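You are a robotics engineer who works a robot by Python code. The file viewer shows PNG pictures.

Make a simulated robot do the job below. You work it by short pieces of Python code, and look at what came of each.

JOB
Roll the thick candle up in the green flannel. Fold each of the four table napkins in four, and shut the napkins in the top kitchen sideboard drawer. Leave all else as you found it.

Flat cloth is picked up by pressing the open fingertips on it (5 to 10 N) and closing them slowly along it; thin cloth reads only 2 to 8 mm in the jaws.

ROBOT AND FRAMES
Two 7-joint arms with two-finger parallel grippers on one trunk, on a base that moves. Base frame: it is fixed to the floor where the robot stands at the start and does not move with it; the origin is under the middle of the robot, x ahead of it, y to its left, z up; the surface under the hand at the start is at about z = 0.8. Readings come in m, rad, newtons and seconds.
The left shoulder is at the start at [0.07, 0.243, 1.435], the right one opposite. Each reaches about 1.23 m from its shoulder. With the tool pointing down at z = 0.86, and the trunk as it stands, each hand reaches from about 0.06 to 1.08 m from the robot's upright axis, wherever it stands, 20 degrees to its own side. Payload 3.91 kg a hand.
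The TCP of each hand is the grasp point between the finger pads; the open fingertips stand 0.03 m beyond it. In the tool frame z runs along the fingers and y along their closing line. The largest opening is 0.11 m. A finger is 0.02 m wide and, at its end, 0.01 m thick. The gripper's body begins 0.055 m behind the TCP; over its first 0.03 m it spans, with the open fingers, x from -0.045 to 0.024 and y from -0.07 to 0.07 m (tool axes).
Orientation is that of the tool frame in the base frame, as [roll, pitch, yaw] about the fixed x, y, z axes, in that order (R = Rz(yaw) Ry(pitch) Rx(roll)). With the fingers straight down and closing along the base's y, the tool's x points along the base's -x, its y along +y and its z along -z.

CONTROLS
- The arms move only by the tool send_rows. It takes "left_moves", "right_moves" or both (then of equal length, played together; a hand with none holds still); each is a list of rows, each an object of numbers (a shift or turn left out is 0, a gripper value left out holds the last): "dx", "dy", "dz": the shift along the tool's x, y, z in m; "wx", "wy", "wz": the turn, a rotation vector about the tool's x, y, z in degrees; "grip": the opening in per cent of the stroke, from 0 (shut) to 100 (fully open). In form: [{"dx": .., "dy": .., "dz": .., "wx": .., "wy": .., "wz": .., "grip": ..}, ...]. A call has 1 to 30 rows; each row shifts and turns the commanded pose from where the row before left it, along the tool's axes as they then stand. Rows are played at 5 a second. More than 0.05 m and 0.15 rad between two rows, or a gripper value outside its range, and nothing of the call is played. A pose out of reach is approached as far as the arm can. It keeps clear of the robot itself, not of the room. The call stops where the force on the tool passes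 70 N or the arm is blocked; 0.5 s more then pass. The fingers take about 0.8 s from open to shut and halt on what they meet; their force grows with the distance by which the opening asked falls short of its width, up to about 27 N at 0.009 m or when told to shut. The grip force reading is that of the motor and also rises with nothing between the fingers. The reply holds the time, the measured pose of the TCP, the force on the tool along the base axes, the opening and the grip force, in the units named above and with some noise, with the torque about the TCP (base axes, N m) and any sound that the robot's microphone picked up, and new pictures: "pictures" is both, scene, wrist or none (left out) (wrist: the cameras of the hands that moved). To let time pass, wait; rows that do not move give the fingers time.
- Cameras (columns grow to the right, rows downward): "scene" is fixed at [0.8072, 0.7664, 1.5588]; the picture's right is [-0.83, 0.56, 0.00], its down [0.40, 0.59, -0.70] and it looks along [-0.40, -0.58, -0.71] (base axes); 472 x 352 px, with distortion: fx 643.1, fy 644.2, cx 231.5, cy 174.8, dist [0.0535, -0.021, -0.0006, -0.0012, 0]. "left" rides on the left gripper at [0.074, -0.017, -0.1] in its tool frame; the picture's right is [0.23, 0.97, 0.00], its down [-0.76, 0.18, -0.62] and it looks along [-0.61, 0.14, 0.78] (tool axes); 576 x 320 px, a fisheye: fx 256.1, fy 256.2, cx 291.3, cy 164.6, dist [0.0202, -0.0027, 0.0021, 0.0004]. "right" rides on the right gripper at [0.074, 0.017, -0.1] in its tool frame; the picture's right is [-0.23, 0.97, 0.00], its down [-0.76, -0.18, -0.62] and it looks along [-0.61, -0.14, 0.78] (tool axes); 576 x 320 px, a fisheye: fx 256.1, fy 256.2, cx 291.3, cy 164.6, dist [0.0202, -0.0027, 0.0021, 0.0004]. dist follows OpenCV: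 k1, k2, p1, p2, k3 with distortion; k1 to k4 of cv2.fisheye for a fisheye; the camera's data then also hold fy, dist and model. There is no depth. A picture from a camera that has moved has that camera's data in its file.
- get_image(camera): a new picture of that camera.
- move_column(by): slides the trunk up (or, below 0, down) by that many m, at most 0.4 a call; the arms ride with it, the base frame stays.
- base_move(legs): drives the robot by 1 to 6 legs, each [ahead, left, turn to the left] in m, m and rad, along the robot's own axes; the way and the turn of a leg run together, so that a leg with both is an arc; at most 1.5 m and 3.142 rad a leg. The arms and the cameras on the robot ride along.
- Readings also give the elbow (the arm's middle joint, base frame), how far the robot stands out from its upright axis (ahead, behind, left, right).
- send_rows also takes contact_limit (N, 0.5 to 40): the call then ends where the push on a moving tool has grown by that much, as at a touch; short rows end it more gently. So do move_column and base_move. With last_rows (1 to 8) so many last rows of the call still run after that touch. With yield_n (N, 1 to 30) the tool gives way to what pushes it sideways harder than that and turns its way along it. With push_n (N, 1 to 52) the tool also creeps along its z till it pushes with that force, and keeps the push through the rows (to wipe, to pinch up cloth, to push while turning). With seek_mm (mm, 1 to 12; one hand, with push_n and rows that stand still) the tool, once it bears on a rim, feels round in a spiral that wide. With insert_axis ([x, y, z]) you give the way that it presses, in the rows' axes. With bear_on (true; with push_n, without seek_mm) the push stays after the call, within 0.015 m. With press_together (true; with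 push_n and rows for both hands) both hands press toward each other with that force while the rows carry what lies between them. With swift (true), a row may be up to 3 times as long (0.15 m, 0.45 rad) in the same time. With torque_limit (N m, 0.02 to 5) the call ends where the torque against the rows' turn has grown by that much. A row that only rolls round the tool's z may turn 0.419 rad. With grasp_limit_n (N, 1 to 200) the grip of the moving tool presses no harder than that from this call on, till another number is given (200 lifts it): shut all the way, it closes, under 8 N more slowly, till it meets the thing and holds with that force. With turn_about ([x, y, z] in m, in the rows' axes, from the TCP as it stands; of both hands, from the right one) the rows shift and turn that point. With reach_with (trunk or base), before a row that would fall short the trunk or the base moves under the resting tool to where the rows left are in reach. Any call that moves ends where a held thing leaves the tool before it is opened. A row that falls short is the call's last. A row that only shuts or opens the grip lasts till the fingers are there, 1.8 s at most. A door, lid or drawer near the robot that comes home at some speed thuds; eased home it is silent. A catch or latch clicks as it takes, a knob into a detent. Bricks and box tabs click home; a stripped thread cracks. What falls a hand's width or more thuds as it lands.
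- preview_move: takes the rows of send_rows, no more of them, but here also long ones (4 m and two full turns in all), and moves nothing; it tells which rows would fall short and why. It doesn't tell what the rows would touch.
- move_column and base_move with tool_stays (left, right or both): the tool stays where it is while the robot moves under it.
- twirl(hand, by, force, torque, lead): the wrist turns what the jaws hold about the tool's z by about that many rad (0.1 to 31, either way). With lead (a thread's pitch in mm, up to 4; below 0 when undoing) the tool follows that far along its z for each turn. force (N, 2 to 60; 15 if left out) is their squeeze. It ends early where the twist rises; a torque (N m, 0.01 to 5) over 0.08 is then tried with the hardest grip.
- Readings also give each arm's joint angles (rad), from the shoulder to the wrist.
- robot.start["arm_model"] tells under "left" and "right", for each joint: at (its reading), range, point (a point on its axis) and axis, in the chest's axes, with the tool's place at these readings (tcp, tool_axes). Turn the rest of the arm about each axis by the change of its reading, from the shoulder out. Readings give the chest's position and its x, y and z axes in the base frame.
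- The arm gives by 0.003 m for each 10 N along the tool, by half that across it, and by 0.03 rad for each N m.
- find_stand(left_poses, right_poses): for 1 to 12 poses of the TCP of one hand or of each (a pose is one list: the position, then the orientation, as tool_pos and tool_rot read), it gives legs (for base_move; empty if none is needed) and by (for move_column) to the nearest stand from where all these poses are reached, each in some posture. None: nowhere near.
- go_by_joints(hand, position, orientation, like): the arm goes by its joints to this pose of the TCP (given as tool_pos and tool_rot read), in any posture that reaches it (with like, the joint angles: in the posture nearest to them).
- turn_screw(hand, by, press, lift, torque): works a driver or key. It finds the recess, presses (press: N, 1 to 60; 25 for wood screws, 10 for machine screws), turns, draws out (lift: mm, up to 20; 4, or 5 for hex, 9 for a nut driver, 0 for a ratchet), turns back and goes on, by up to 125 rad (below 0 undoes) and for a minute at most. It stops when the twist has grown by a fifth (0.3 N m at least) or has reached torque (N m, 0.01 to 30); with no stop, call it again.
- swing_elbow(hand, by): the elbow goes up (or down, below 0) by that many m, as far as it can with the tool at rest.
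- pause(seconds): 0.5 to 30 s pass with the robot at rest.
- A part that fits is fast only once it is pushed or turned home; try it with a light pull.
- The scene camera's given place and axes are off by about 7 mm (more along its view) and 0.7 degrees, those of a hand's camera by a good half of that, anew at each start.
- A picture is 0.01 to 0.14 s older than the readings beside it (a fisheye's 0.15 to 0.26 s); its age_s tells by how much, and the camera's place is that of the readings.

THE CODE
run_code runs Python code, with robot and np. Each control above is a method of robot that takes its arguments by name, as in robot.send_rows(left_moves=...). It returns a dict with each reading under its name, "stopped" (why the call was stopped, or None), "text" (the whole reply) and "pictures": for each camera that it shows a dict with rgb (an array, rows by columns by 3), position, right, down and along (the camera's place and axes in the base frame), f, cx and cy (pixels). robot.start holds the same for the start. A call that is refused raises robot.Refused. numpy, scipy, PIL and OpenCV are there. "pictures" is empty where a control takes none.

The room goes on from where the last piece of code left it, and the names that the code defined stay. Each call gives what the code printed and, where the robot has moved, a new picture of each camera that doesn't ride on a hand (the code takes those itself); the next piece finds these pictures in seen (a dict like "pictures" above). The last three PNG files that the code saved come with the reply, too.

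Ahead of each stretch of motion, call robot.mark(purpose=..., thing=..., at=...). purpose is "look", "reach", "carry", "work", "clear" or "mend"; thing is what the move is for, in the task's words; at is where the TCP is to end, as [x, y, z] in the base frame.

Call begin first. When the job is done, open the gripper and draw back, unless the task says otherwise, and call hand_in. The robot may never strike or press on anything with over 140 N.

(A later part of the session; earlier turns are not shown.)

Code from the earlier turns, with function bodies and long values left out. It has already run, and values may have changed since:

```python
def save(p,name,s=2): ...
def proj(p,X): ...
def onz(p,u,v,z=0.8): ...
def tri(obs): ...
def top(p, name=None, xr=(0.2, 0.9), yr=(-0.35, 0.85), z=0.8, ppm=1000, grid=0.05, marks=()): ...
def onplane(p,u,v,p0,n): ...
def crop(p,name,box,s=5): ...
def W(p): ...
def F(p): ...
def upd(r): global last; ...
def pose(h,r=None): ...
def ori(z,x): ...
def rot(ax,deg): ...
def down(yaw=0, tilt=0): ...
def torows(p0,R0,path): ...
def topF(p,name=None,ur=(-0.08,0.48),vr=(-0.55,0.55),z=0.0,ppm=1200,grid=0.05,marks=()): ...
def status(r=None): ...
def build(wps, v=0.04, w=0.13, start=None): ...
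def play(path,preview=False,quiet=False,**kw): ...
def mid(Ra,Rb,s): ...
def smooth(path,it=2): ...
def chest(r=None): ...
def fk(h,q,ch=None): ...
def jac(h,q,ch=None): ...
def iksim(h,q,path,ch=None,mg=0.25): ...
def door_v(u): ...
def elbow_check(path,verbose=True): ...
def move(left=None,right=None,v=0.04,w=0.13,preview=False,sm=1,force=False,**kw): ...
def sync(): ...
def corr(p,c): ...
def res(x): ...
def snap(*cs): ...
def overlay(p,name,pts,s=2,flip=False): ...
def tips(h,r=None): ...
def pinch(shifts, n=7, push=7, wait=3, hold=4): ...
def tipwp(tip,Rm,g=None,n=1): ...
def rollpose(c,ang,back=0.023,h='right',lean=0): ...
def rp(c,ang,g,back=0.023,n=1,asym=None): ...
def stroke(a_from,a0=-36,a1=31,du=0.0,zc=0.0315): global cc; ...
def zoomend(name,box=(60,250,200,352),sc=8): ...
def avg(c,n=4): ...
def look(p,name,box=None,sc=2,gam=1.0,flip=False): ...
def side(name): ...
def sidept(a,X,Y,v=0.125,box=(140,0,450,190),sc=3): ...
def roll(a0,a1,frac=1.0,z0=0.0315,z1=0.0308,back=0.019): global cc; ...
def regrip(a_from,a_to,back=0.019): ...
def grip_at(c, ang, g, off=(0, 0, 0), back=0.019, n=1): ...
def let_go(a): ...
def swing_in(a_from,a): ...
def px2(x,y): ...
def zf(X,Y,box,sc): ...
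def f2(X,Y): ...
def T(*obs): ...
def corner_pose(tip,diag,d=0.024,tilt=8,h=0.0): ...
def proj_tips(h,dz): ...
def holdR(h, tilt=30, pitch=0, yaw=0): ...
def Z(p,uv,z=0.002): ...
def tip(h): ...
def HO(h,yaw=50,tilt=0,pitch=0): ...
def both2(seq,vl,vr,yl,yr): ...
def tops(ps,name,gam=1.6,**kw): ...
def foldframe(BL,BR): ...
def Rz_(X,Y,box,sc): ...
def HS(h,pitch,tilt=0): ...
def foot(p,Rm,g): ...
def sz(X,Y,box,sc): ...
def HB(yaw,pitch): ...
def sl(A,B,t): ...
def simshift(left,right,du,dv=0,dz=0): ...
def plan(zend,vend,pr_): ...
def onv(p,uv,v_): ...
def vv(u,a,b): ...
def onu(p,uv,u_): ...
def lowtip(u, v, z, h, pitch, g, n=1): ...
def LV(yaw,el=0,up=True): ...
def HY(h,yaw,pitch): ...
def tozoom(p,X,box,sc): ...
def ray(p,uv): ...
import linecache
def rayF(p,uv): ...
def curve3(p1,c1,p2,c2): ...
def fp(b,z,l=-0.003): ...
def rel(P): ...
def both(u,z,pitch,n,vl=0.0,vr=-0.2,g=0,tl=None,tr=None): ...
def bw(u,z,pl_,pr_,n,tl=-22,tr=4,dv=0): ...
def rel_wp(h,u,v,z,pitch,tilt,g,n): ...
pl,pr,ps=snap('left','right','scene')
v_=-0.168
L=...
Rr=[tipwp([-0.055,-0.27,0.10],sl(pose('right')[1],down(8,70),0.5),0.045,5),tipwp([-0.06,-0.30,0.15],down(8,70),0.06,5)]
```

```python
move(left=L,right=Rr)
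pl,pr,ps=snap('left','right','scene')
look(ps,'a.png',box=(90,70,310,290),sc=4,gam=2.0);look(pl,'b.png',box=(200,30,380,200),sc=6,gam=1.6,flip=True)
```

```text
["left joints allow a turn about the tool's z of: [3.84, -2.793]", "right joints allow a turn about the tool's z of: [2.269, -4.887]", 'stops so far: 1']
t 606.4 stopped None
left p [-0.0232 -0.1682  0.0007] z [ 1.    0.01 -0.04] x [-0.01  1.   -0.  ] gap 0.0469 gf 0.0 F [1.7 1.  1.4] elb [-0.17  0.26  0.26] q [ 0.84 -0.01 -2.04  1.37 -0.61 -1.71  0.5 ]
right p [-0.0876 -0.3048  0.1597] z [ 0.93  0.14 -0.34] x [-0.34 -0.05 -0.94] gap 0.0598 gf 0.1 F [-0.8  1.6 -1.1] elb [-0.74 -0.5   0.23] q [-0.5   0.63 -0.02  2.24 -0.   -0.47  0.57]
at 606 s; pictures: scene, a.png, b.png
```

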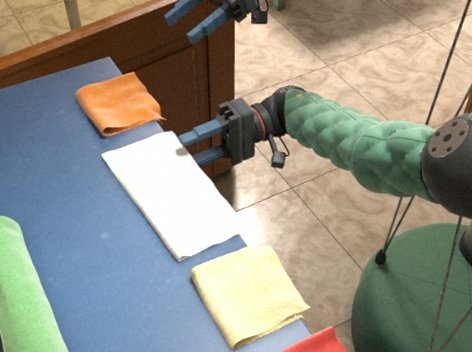

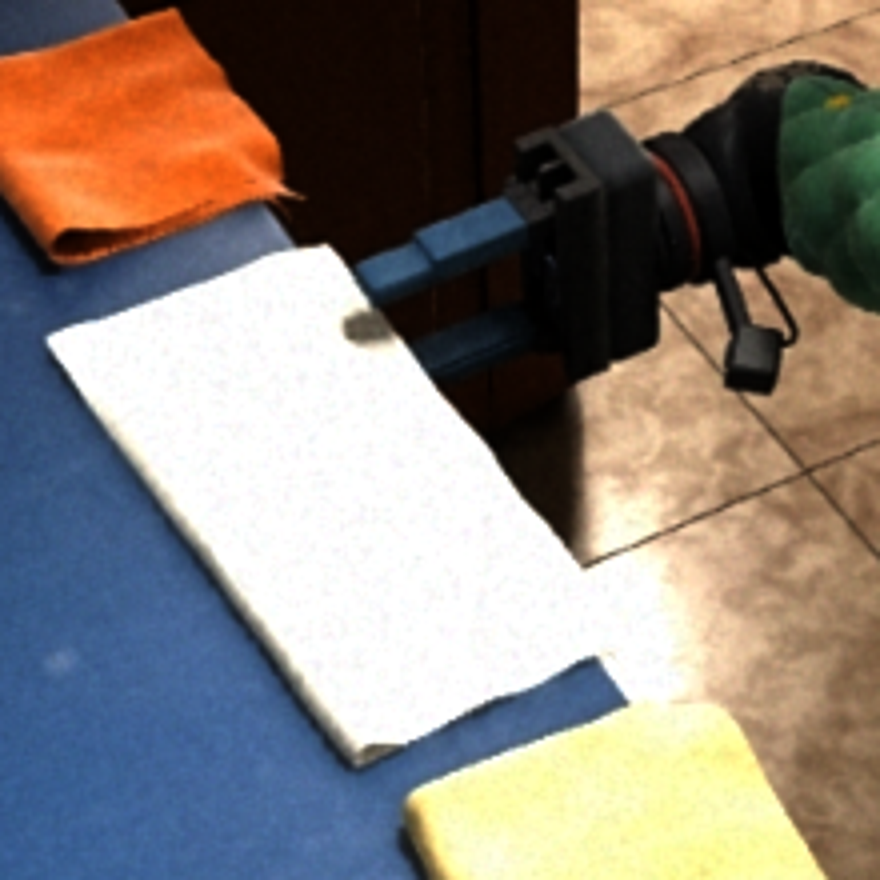

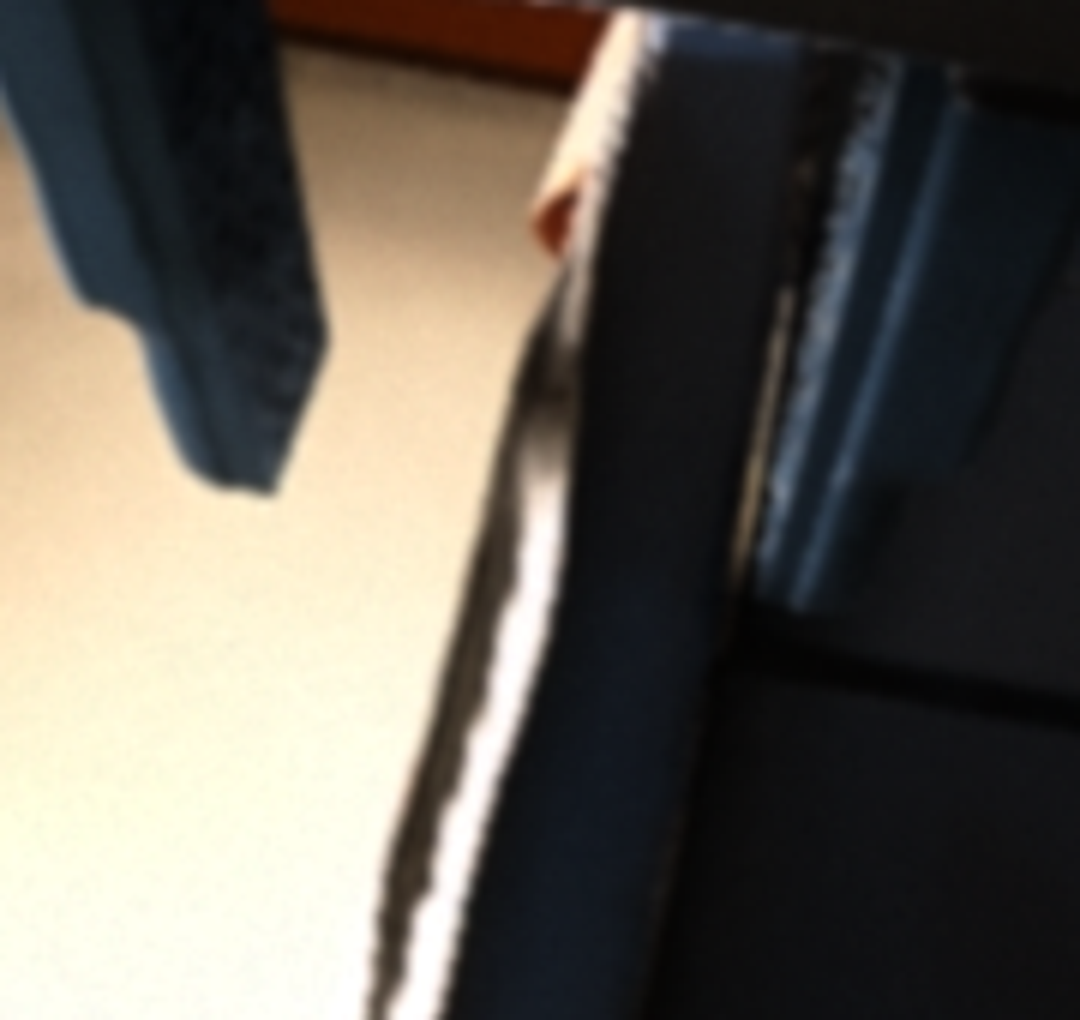

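```python
robot.mark(purpose='reach',thing='white napkin',at=list(W((-0.02,v_,0.01))))
move(left=[lowtip(0.006,v_,-0.010,'left',86,0.03,3),lowtip(0.007,v_,0.0,'left',83,0.012,3),lowtip(0.009,v_,0.003,'left',82,0.0,1),lowtip(0.009,v_,0.003,'left',82,0.0,3)],sm=0)
robot.mark(purpose='carry',thing='white napkin',at=list(W((0.05,-0.07,0.22))))
move(left=[tipwp([0.012,v_,0.035],HS('left',72),None,3)])
pl,pr,ps=snap('left','right','scene')
look(ps,'a.png',box=(90,70,310,290),sc=4,gam=2.0);look(pl,'b.png',sc=2,gam=1.6,flip=True);look(pr,'c.png',sc=2,gam=1.6,flip=True)
```

```text
["left joints allow a turn about the tool's z of: [3.84, -2.967]", 'stops so far: 1']
t 608.5 stopped None
left p [-0.0211 -0.1683  0.0076] z [ 0.99 -0.   -0.14] x [0. 1. 0.] gap 0.0022 gf 26.8 F [0.3 0.6 2.1] elb [-0.17  0.28  0.27] q [ 0.85  0.01 -2.    1.43 -0.54 -1.67  0.45]
right p [-0.0875 -0.3048  0.1595] z [ 0.93  0.14 -0.34] x [-0.34 -0.05 -0.94] gap 0.0598 gf 0.0 F [-0.5  1.5 -1.1] elb [-0.74 -0.5   0.23] q [-0.5   0.63 -0.02  2.24 -0.   -0.47  0.57]
   ["left joints allow a turn about the tool's z of: [4.014, -3.316]", 'stops so far: 1']
t 609.5 stopped None
left p [-0.0163 -0.1672  0.0442] z [ 0.95 -0.   -0.32] x [ 0.  1. -0.] gap 0.0022 gf 27.4 F [1.  0.7 1. ] elb [-0.15  0.3   0.29] q [ 0.89  0.06 -1.92  1.56 -0.36 -1.63  0.36]
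right p [-0.0875 -0.3047  0.1595] z [ 0.93  0.14 -0.34] x [-0.34 -0.05 -0.94] gap 0.0598 gf 0.1 F [-0.6  1.7 -0.9] elb [-0.74 -0.5   0.23] q [-0.5   0.63 -0.02  2.24 -0.   -0.47  0.57]
at 610 s; pictures: scene, a.png, b.png, c.png
```

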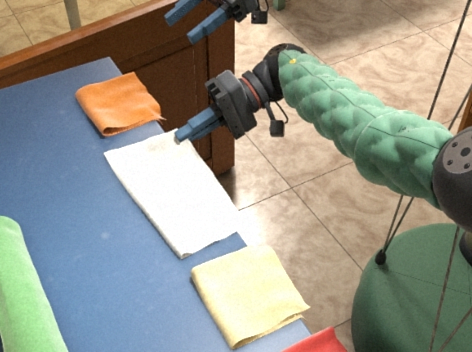

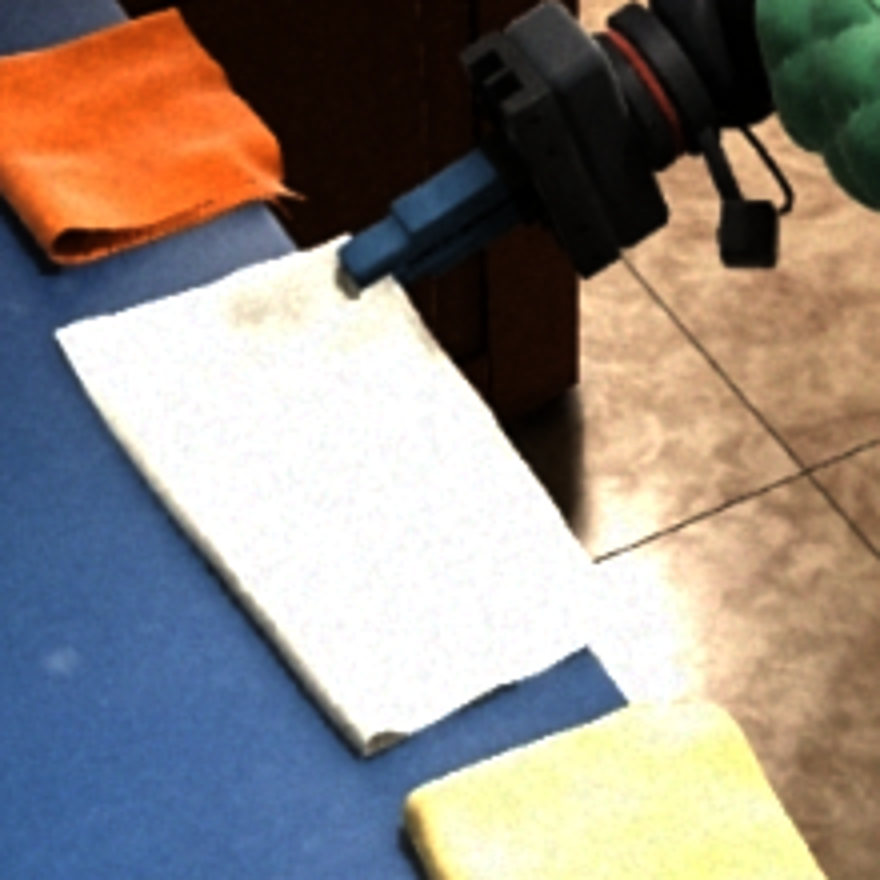

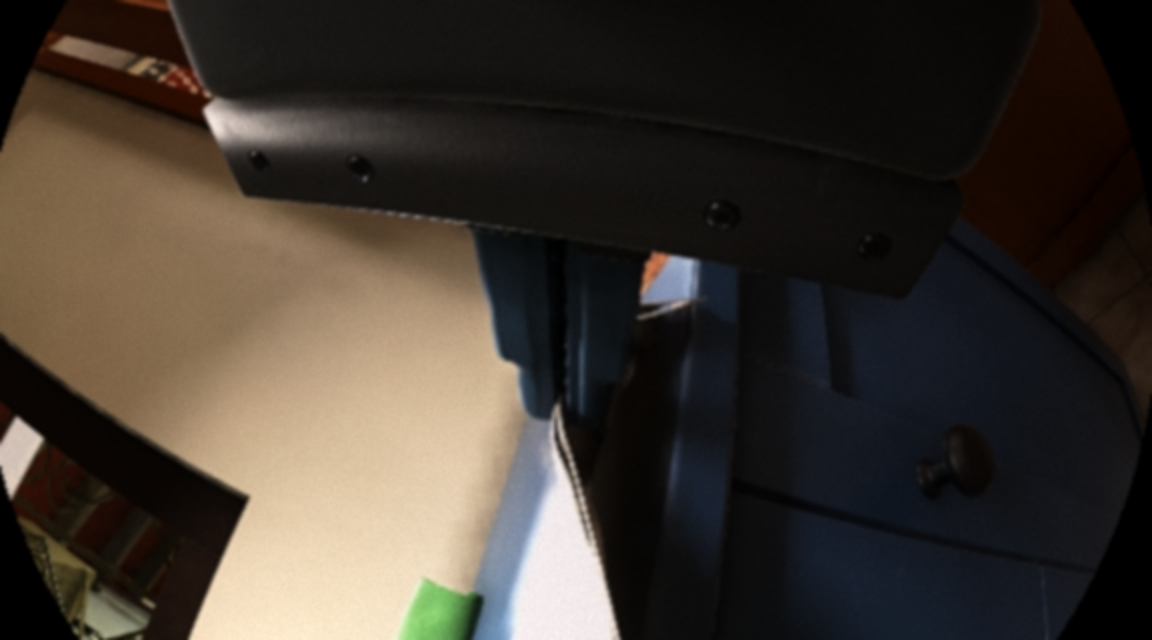

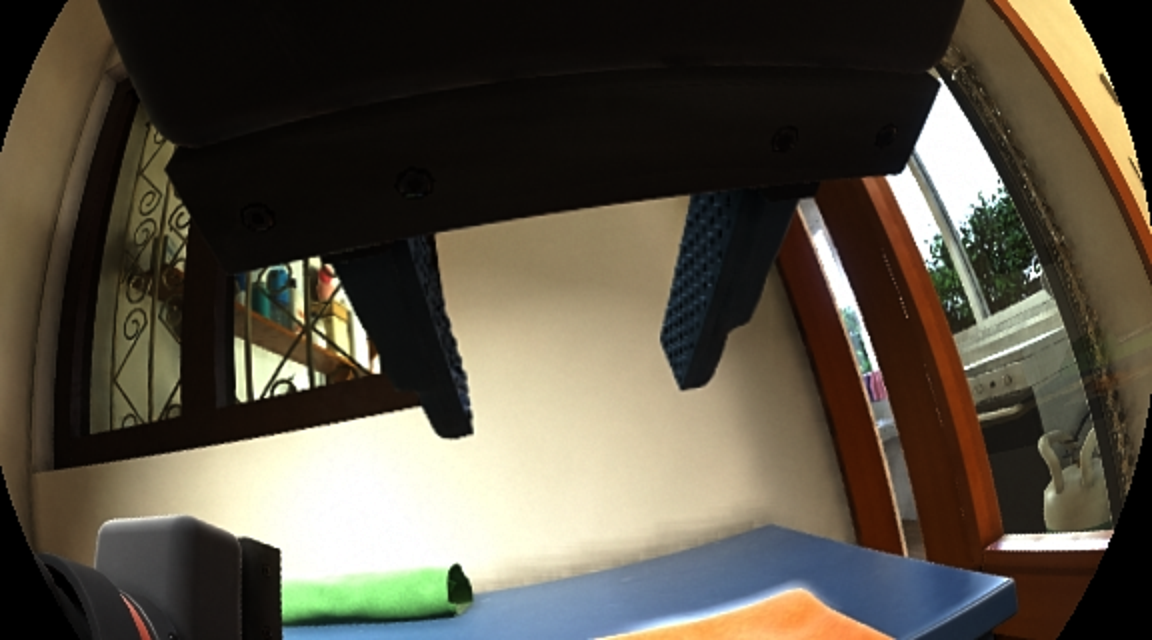

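```python
L=[tipwp([0.045,-0.155,0.10],HS('left',45),None,4),tipwp([0.06,-0.12,0.16],rot([0,0,1],-20)@HS('left',15),None,4),tipwp([0.05,-0.08,0.188],down(-148,0),None,6)]
Rr=[tipwp([-0.07,-0.29,0.15],down(10,72),0.06,7),tipwp([-0.085,-0.135,0.15],down(16,82),0.06,7)]
move(left=L,right=Rr,preview=True)
move(left=L,right=Rr)
pl,pr,ps=snap('left','right','scene')
look(ps,'a.png',box=(70,10,310,270),sc=4,gam=1.6);look(pl,'b.png',sc=2,gam=1.6,flip=True);look(pr,'c.png',sc=2,gam=1.3,flip=True)
```

```text
left elbow clearance 0.45 at [-0.06  0.4   0.46] end [-0.06  0.4   0.46] minz 0.29 q_end [ 1.23  0.27 -1.59  1.67  1.24 -1.49 -1.17] least margin j6 0.42
   right elbow clearance 0.35 at [-0.73 -0.51  0.23] end [-0.76 -0.38  0.16] minz 0.16 q_end [-0.47  0.38 -0.22  2.23 -0.22 -0.27  0.44] least margin j4 0.27
20 rows: every row is in reach
   ["left joints allow a turn about the tool's z of: [1.92, -4.538]", "right joints allow a turn about the tool's z of: [2.443, -4.887]", 'stops so far: 1']
t 614.2 stopped None
left p [ 0.0492 -0.0811  0.2179] z [ 0.  0. -1.] x [0.85 0.53 0.  ] gap 0.0022 gf 26.9 F [-0.2  0.7 -0.1] elb [-0.06  0.41  0.45] q [ 1.22  0.26 -1.57  1.68  1.22 -1.52 -1.15]
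right p [-0.1129 -0.1434  0.1542] z [ 0.95  0.27 -0.14] x [-0.13 -0.04 -0.99] gap 0.0598 gf 0.1 F [-1.2  1.  -1.3] elb [-0.77 -0.37  0.17] q [-0.49  0.37 -0.2   2.24 -0.21 -0.25  0.43]
at 615 s; pictures: scene, a.png, b.png, c.png
```

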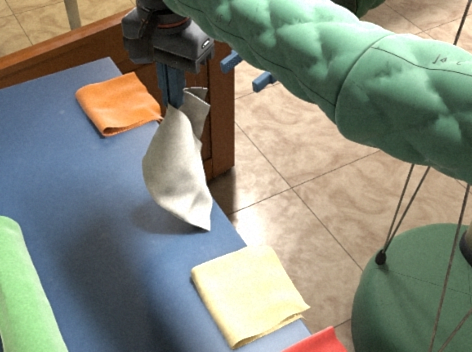

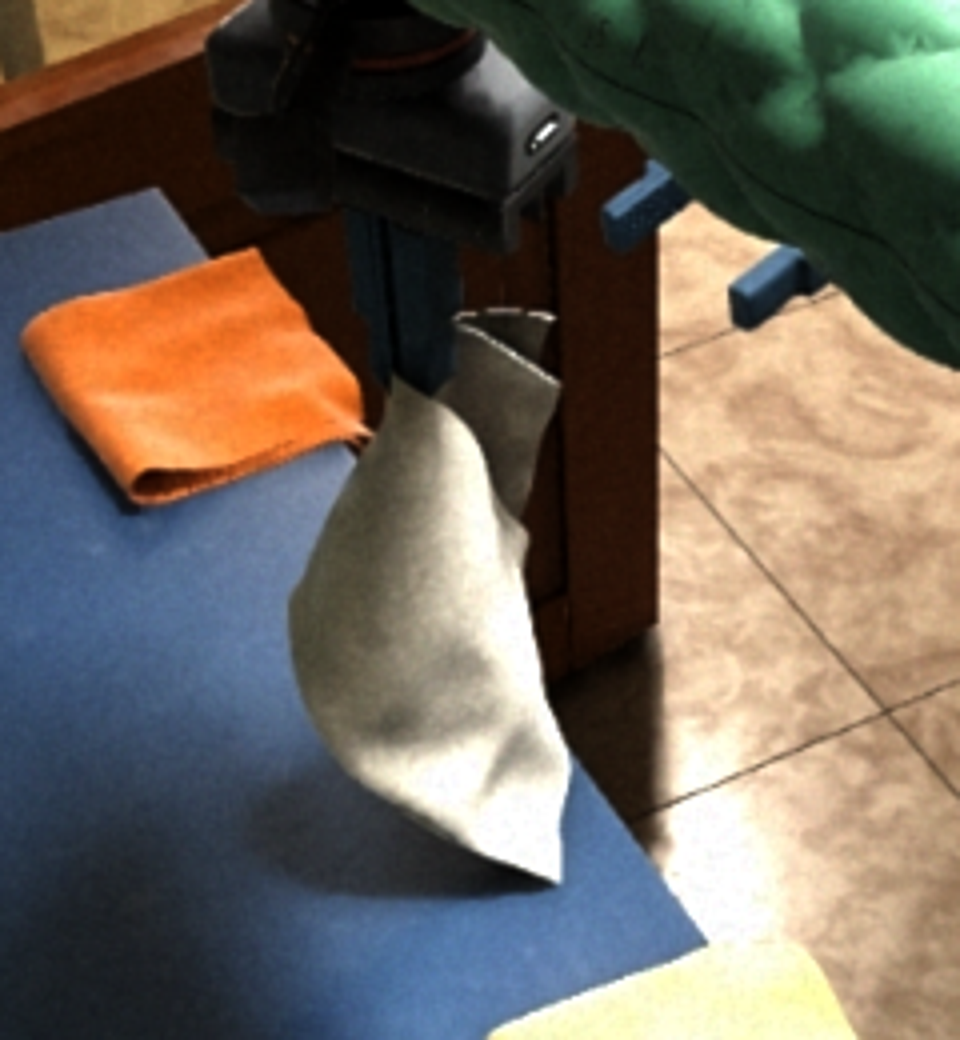

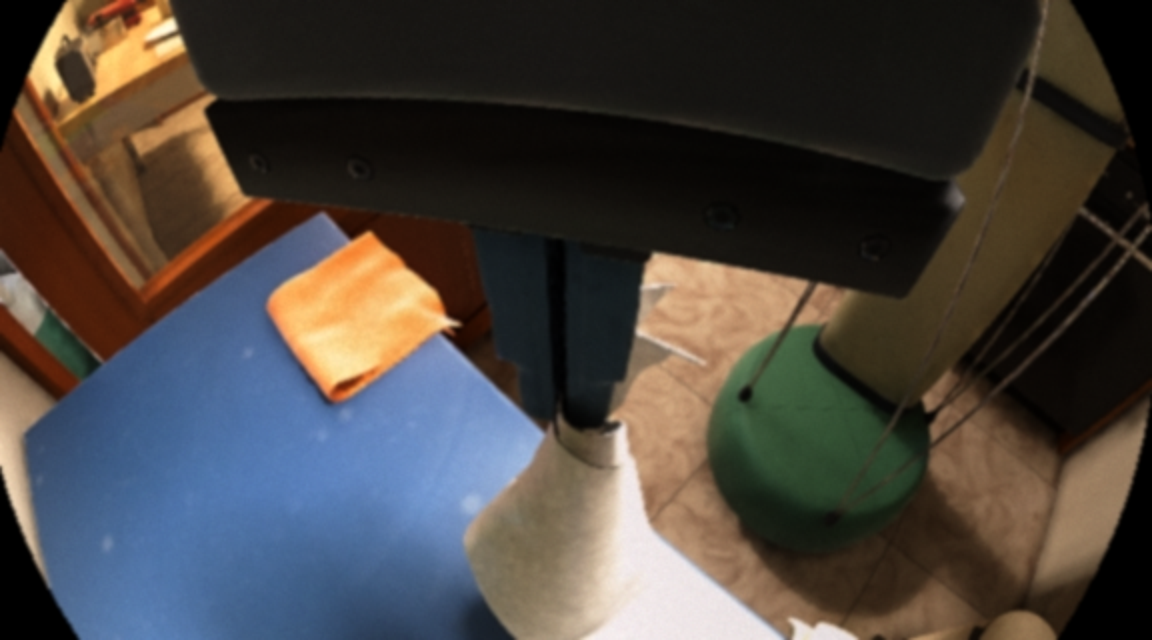

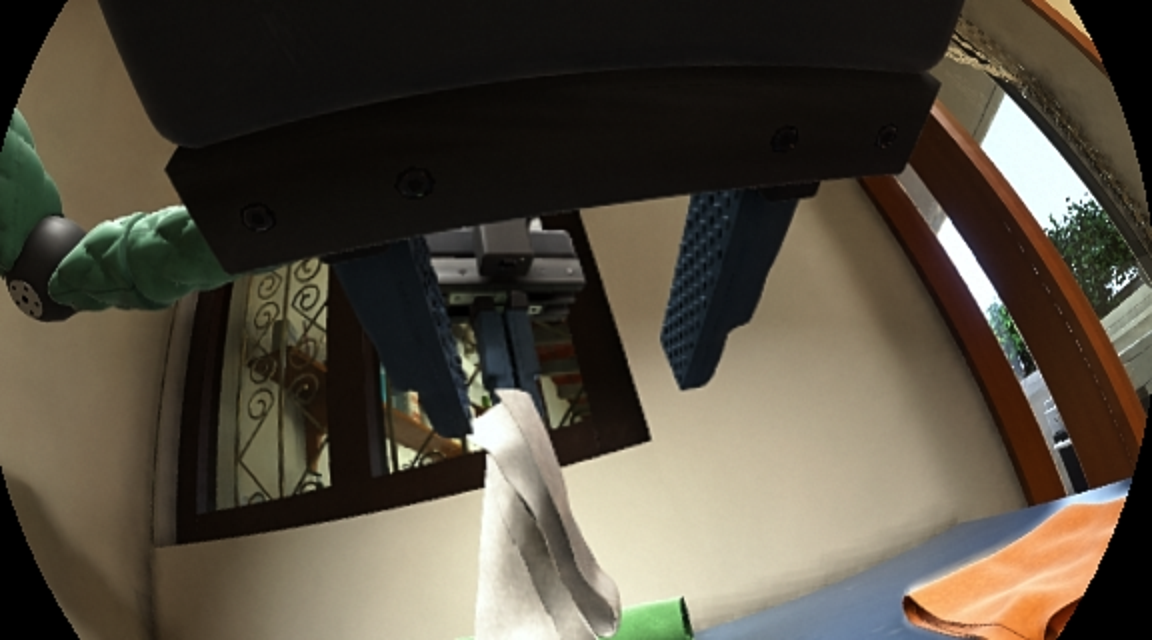

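```python
pr=avg('right',3);ps=avg('scene',3)
br=(250,0,360,135);bs=(150,70,240,180)
look(pr,'a.png',box=br,sc=8,gam=1.6,flip=True);look(ps,'b.png',box=bs,sc=10,gam=0.9)
print(F(pr['position']))
```

```text
[-0.2209 -0.1563  0.0953]
at 615 s; pictures: a.png, b.png
```

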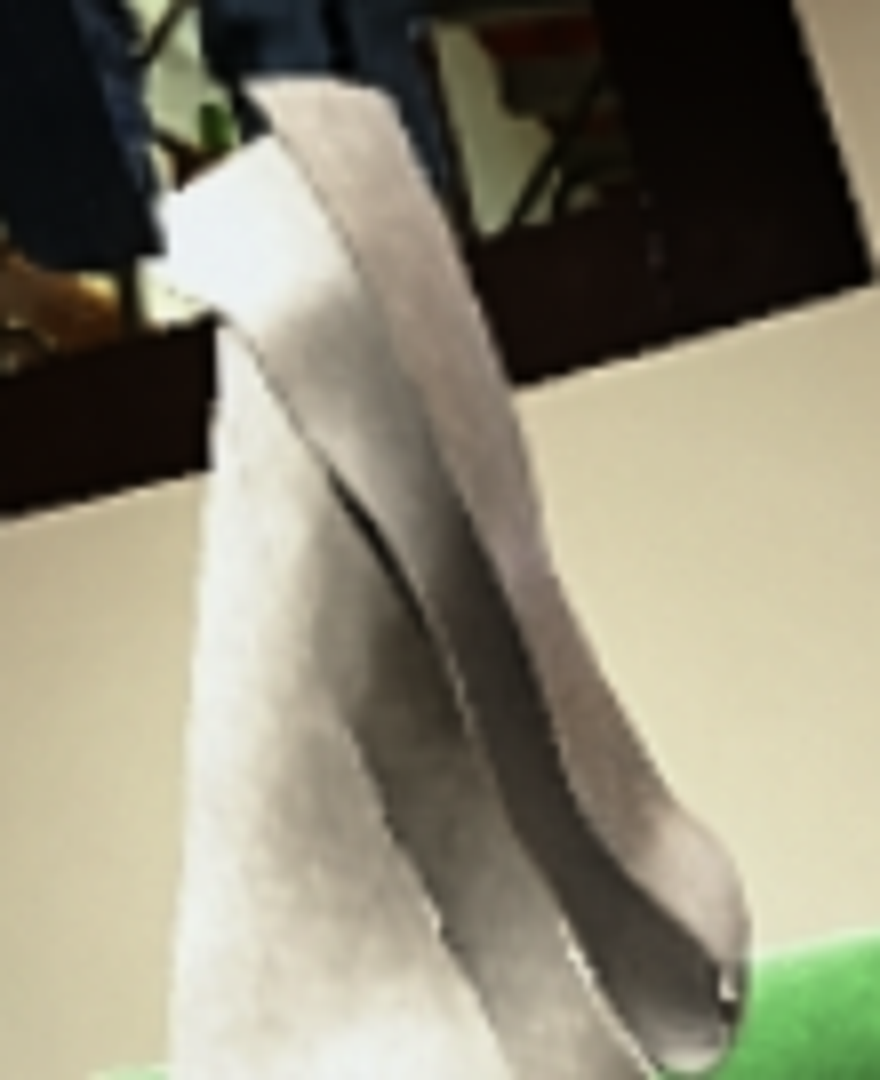

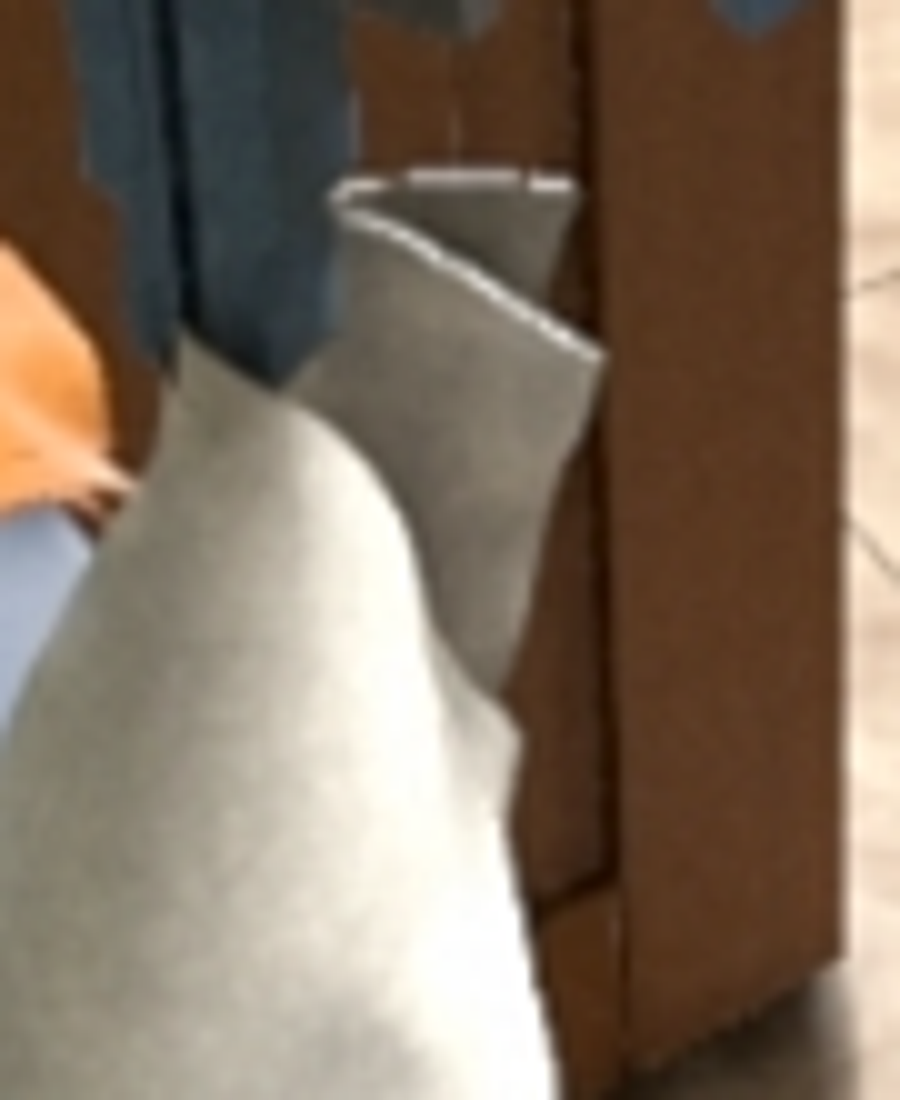

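```python
c1=T((pr,zf(148,215,br,8)),(ps,sz(605,355,bs,10)))
c2=T((pr,zf(243,82,br,8)),(ps,sz(578,182,bs,10)))
e1=[zf(*x,br,8) for x in [(148,215),(170,270),(230,325),(330,470),(420,610),(480,760),(560,930),(660,1075)]]
e2=[zf(*x,br,8) for x in [(243,82),(300,180),(370,300),(440,470),(520,630),(570,790),(640,900),(720,970)]]
print('e1');curve3(ps,[sz(*x,bs,10) for x in [(580,430),(550,500),(525,600),(500,690)]],pr,e1)
print('e2');curve3(ps,[sz(*x,bs,10) for x in [(562,240),(540,305)]],pr,e2)
for nm,e in (('e1',e1),('e2',e2)):
    for uv in e: print(nm,[onu(pr,uv,u_).round(3).tolist() for u_ in (0.0,0.015,0.03)])
T((pr,zf(385,92,br,8)),(ps,sz(335,195,bs,10)))
T((pr,zf(345,720,br,8)),(ps,sz(520,740,bs,10)))
```

```text
[ 0.0002 -0.0704  0.1784] [[np.float64(1.5), np.float64(-2.7)], [np.float64(-0.6), np.float64(-2.1)]]
[-0.0066 -0.0893  0.1905] [[np.float64(0.1), np.float64(-0.4)], [np.float64(-0.0), np.float64(-0.3)]]
e1
[207.6 112.6] []
[204.6 119.6] []
[202.  129.6] []
[199.6 138.6] []
e2
[205.8  93.6] []
[203.6 100. ] []
e1 [[0.0, -0.072, 0.181], [0.015, -0.067, 0.186], [0.03, -0.061, 0.192]]
e1 [[0.0, -0.074, 0.173], [0.015, -0.068, 0.178], [0.03, -0.063, 0.184]]
e1 [[0.0, -0.08, 0.164], [0.015, -0.075, 0.169], [0.03, -0.07, 0.174]]
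e1 [[0.0, -0.089, 0.145], [0.015, -0.084, 0.148], [0.03, -0.08, 0.151]]
e1 [[0.0, -0.096, 0.127], [0.015, -0.091, 0.129], [0.03, -0.087, 0.131]]
e1 [[0.0, -0.098, 0.109], [0.015, -0.094, 0.11], [0.03, -0.09, 0.111]]
e1 [[0.0, -0.102, 0.089], [0.015, -0.099, 0.088], [0.03, -0.095, 0.088]]
e1 [[0.0, -0.109, 0.071], [0.015, -0.106, 0.069], [0.03, -0.103, 0.068]]
e2 [[0.0, -0.087, 0.194], [0.015, -0.083, 0.201], [0.03, -0.078, 0.207]]
e2 [[0.0, -0.092, 0.179], [0.015, -0.088, 0.185], [0.03, -0.083, 0.191]]
e2 [[0.0, -0.098, 0.163], [0.015, -0.094, 0.167], [0.03, -0.09, 0.172]]
e2 [[0.0, -0.101, 0.141], [0.015, -0.098, 0.145], [0.03, -0.094, 0.148]]
e2 [[0.0, -0.106, 0.122], [0.015, -0.103, 0.123], [0.03, -0.099, 0.125]]
e2 [[0.0, -0.107, 0.103], [0.015, -0.104, 0.104], [0.03, -0.1, 0.104]]
e2 [[0.0, -0.112, 0.09], [0.015, -0.108, 0.09], [0.03, -0.105, 0.089]]
e2 [[0.0, -0.118, 0.081], [0.015, -0.115, 0.08], [0.03, -0.113, 0.079]]
[ 0.0277 -0.0973  0.1973] [[np.float64(0.5), np.float64(-1.3)], [np.float64(-0.1), np.float64(-1.1)]]
[ 0.0184 -0.0731  0.114 ] [[np.float64(4.3), np.float64(-5.4)], [np.float64(-2.3), np.float64(-3.9)]]
at 615 s; pictures: none, as the robot has not moved
```

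```python
print('e1');curve3(pr,e1,ps,[sz(*x,bs,10) for x in [(605,355),(580,430),(550,500),(525,600),(500,690),(470,800),(440,900)]])
print('e2');curve3(pr,e2,ps,[sz(*x,bs,10) for x in [(578,182),(562,240),(540,305),(510,400),(480,500)]])
for X in [(605,355),(580,430),(550,500),(525,600),(500,690)]:
    print(X,[onv(ps,sz(*X,bs,10),vv).round(3).tolist() for vv in (-0.07,-0.08,-0.09)])
```

```text
e1
[340.9 107.6] []
[338.2 100.7] [([-0.0026, -0.075, 0.1722], 1.1)]
[330.7  93.8] [([-0.0061, -0.0824, 0.1625], 0.1)]
[318.2  75.7] [([-0.0053, -0.0904, 0.1434], 0.1)]
[306.9  58.2] [([-0.0027, -0.0962, 0.1262], 0.1)]
[299.4  39.4] [([0.001, -0.098, 0.1089], 0.1)]
[289.4  18.2] [([0.005, -0.1012, 0.0886], 0.0)]
[276.9   0.1] [([0.006, -0.1077, 0.0704], 0.1)]
e2
[329.1 124.2] [([-0.0067, -0.0895, 0.1908], 0.5)]
[321.9 111.9] [([-0.006, -0.0939, 0.1772], 0.0)]
[313.2  96.9] [([-0.004, -0.0986, 0.1616], 0.1)]
[304.4  75.7] [([0.0017, -0.1008, 0.1417], 0.0)]
[294.4  55.7] [([0.0044, -0.1049, 0.1222], 0.7)]
[288.2  35.7] []
[279.4  21.9] []
[269.4  13.2] []
(605, 355) [[-0.0, -0.07, 0.175], [-0.005, -0.08, 0.166], [-0.01, -0.09, 0.157]]
(580, 430) [[0.004, -0.07, 0.163], [-0.001, -0.08, 0.153], [-0.005, -0.09, 0.144]]
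(550, 500) [[0.009, -0.07, 0.152], [0.005, -0.08, 0.142], [0.0, -0.09, 0.133]]
(525, 600) [[0.014, -0.07, 0.135], [0.01, -0.08, 0.125], [0.005, -0.09, 0.115]]
(500, 690) [[0.019, -0.07, 0.119], [0.015, -0.08, 0.109], [0.01, -0.09, 0.099]]
at 615 s; pictures: none, as the robot has not moved
```

```python
Rg=down(4,93);zg=Rg[:,2];E=np.array([0.001,-0.1005,0.1265])
Rr=[tipwp(E-0.06*zg+[0,-0.008,0.006],down(8,89),0.04,3),tipwp(E-0.014*zg,Rg,0.03,3)]
move(right=Rr,preview=True)
robot.mark(purpose='reach',thing='short edge of the white napkin',at=list(W(E)))
move(right=Rr)
pr2,ps2=snap('right','scene');b2=(200,0,400,220)
look(pr2,'a.png',box=b2,sc=5,gam=1.5,flip=True);look(ps2,'b.png',box=(150,70,270,200),sc=8,gam=0.9)
```

```text
right elbow clearance 0.54 at [-0.77 -0.33  0.15] end [-0.73 -0.16  0.12] minz 0.12 q_end [-0.38 -0.05 -0.1   2.01 -0.41 -0.01  0.32] least margin j4 0.32
6 rows: every row is in reach
   ["right joints allow a turn about the tool's z of: [3.316, -4.712]", 'stops so far: 1']
t 617.5 stopped None
left p [ 0.0498 -0.0799  0.2181] z [ 0.  0. -1.] x [0.85 0.53 0.  ] gap 0.0022 gf 27.2 F [0.1 0.4 0. ] elb [-0.06  0.41  0.45] q [ 1.22  0.26 -1.57  1.68  1.22 -1.52 -1.15]
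right p [-0.0422 -0.1027  0.1223] z [1.   0.07 0.05] x [ 0.05 -0.   -1.  ] gap 0.0297 gf 0.1 F [-0.2  1.2 -1. ] elb [-0.74 -0.15  0.12] q [-0.4  -0.04 -0.1   2.02 -0.4  -0.    0.31]
at 618 s; pictures: scene, a.png, b.png
```

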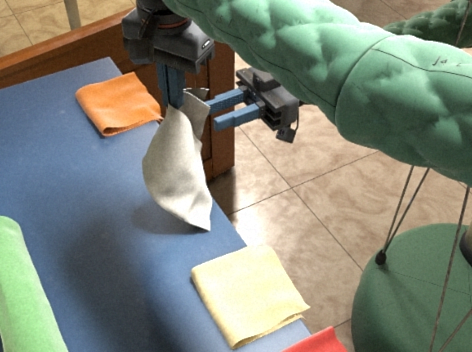

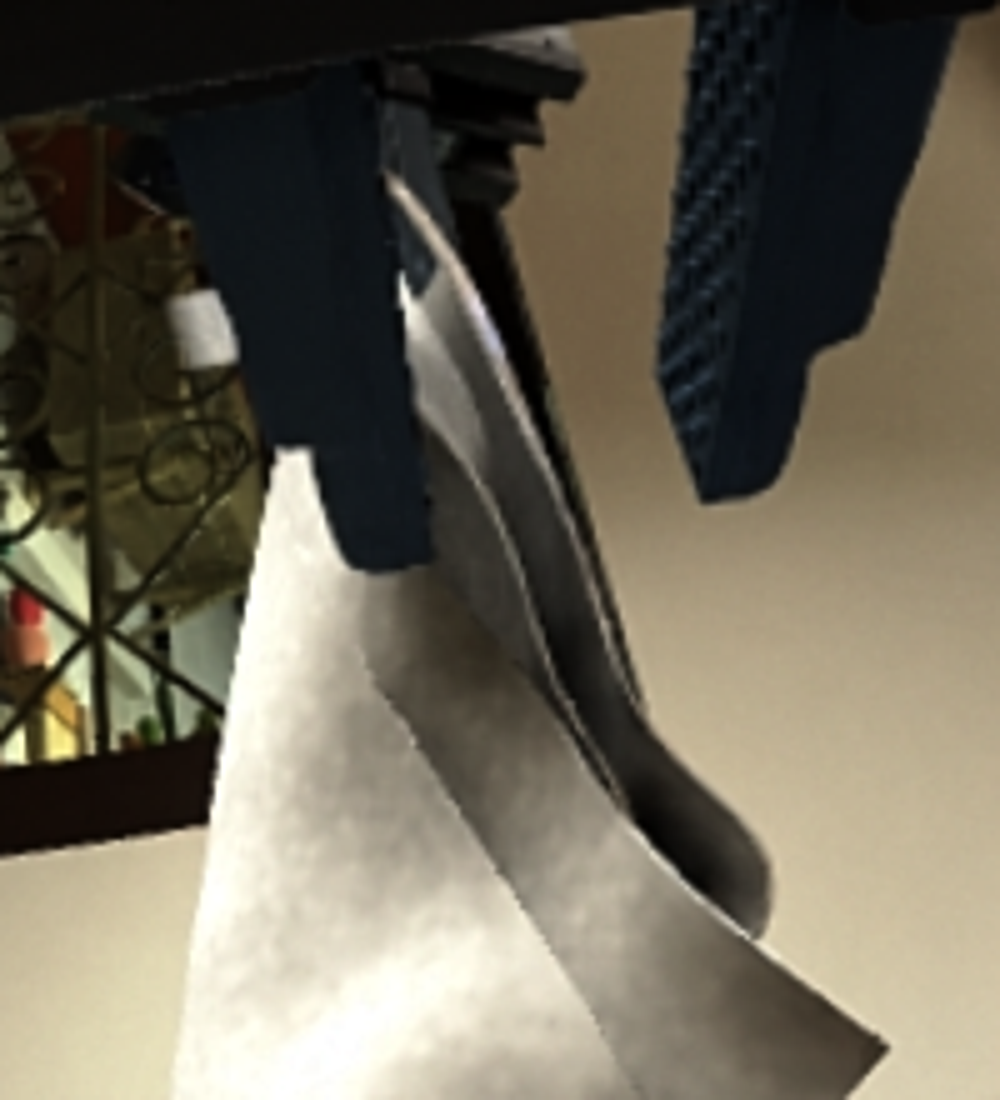

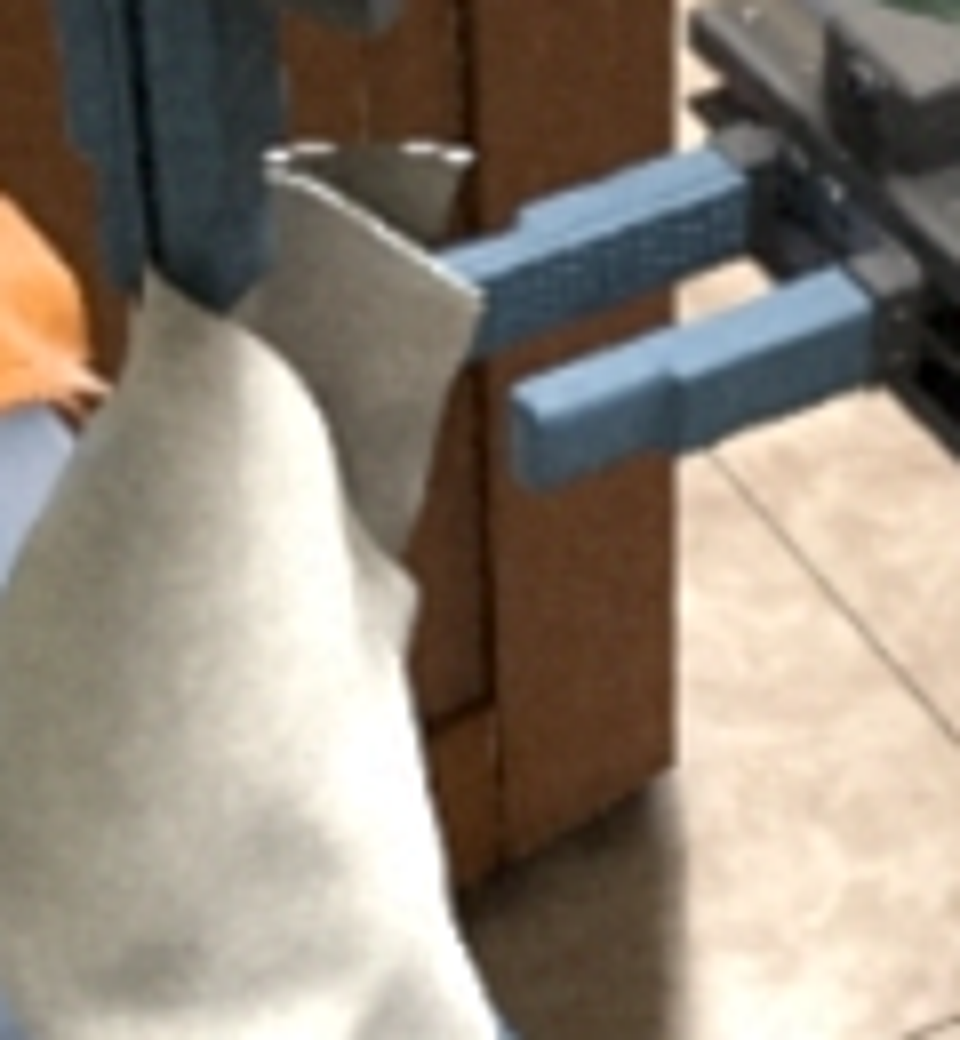

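```python
print('tail2');curve3(pr,[zf(*x,br,8) for x in [(345,720),(390,820),(440,930),(510,1075)]],pr2,[zf(*x,b2,5) for x in [(350,620),(375,680),(420,750),(500,870),(570,980),(640,1095)]])
print('e1');curve3(pr,e1[2:7],pr2,[zf(*x,b2,5) for x in [(420,420),(470,470),(510,550),(545,660),(590,750),(630,820)]])
print('e2');curve3(pr,e2[1:],pr2,[zf(*x,b2,5) for x in [(390,175),(460,270),(520,400),(570,520),(610,650),(650,730),(720,800),(770,870)]])
for X in [(430,565),(500,640),(560,710),(630,820),(885,1045)]:
    print(X,[onu(pr2,zf(*X,b2,5),u_).round(3).tolist() for u_ in (-0.01,0.005,0.02,0.035)])
print(tips('right')[0],tips('right')[4])
```

```text
tail2
[316.3  44.4] [([0.0313, -0.0743, 0.1195], 0.1)]
[310.7  31.9] [([0.0257, -0.0789, 0.1056], 0.1)]
[304.4  18.2] [([0.0193, -0.0839, 0.0912], 0.0)]
[295.7   0.1] [([0.0134, -0.0896, 0.0731], 0.0)]
e1
[330.7  93.8] []
[318.2  75.7] [([0.0026, -0.088, 0.1452], 0.4)]
[306.9  58.2] [([0.002, -0.095, 0.1269], 0.1)]
[299.4  39.4] [([0.0065, -0.0966, 0.1092], 0.2)]
[289.4  18.2] [([0.0064, -0.1009, 0.0886], 0.1)]
e2
[321.9 111.9] [([-0.0054, -0.0937, 0.1774], 0.0)]
[313.2  96.9] [([-0.004, -0.0986, 0.1616], 0.2)]
[304.4  75.7] [([-0.0023, -0.1018, 0.1409], 0.2)]
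[294.4  55.7] [([0.0065, -0.1045, 0.1225], 0.2)]
[288.2  35.7] [([0.0074, -0.1055, 0.1036], 0.1)]
[279.4  21.9] [([0.0071, -0.1101, 0.0898], 0.2)]
[269.4  13.2] [([0.014, -0.1154, 0.0797], 0.1)]
(430, 565) [[-0.01, -0.086, 0.116], [0.005, -0.086, 0.124], [0.02, -0.085, 0.133], [0.035, -0.084, 0.141]]
(500, 640) [[-0.01, -0.092, 0.105], [0.005, -0.092, 0.112], [0.02, -0.092, 0.119], [0.035, -0.092, 0.126]]
(560, 710) [[-0.01, -0.096, 0.095], [0.005, -0.097, 0.101], [0.02, -0.097, 0.107], [0.035, -0.098, 0.113]]
(630, 820) [[-0.01, -0.1, 0.081], [0.005, -0.101, 0.086], [0.02, -0.102, 0.09], [0.035, -0.103, 0.094]]
(885, 1045) [[-0.01, -0.118, 0.052], [0.005, -0.121, 0.053], [0.02, -0.124, 0.054], [0.035, -0.126, 0.055]]
[-0.0118 -0.1154  0.1339] [-0.0139 -0.0858  0.1338]
at 618 s; pictures: none, as the robot has not moved
```

```python
E=np.array([0.003,-0.0995,0.1265])
move(right=[tipwp(E+0.009*zg,Rg,0.028,2),tipwp(E+0.026*zg+[0,-0.003,0],Rg,0.02,3)],sm=0)
pr2,ps2=snap('right','scene')
look(pr2,'a.png',box=b2,sc=5,gam=1.3,flip=True);look(ps2,'b.png',box=(150,70,270,200),sc=8,gam=0.9)
```

```text
["right joints allow a turn about the tool's z of: [1.745, -4.712]", 'stops so far: 1']
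t 619.1 stopped None
left p [ 0.0497 -0.0801  0.2181] z [ 0.  0. -1.] x [0.85 0.53 0.  ] gap 0.0022 gf 27.2 F [0.2 0.2 0.3] elb [-0.06  0.41  0.45] q [ 1.22  0.26 -1.57  1.68  1.22 -1.52 -1.15]
right p [-0.0009 -0.1034  0.1268] z [1.   0.07 0.05] x [ 0.05 -0.   -1.  ] gap 0.0196 gf 0.1 F [-0.3  1.4 -1. ] elb [-0.69 -0.16  0.11] q [-0.32 -0.03 -0.1   1.98 -0.39 -0.04  0.32]
at 619 s; pictures: scene, a.png, b.png
```

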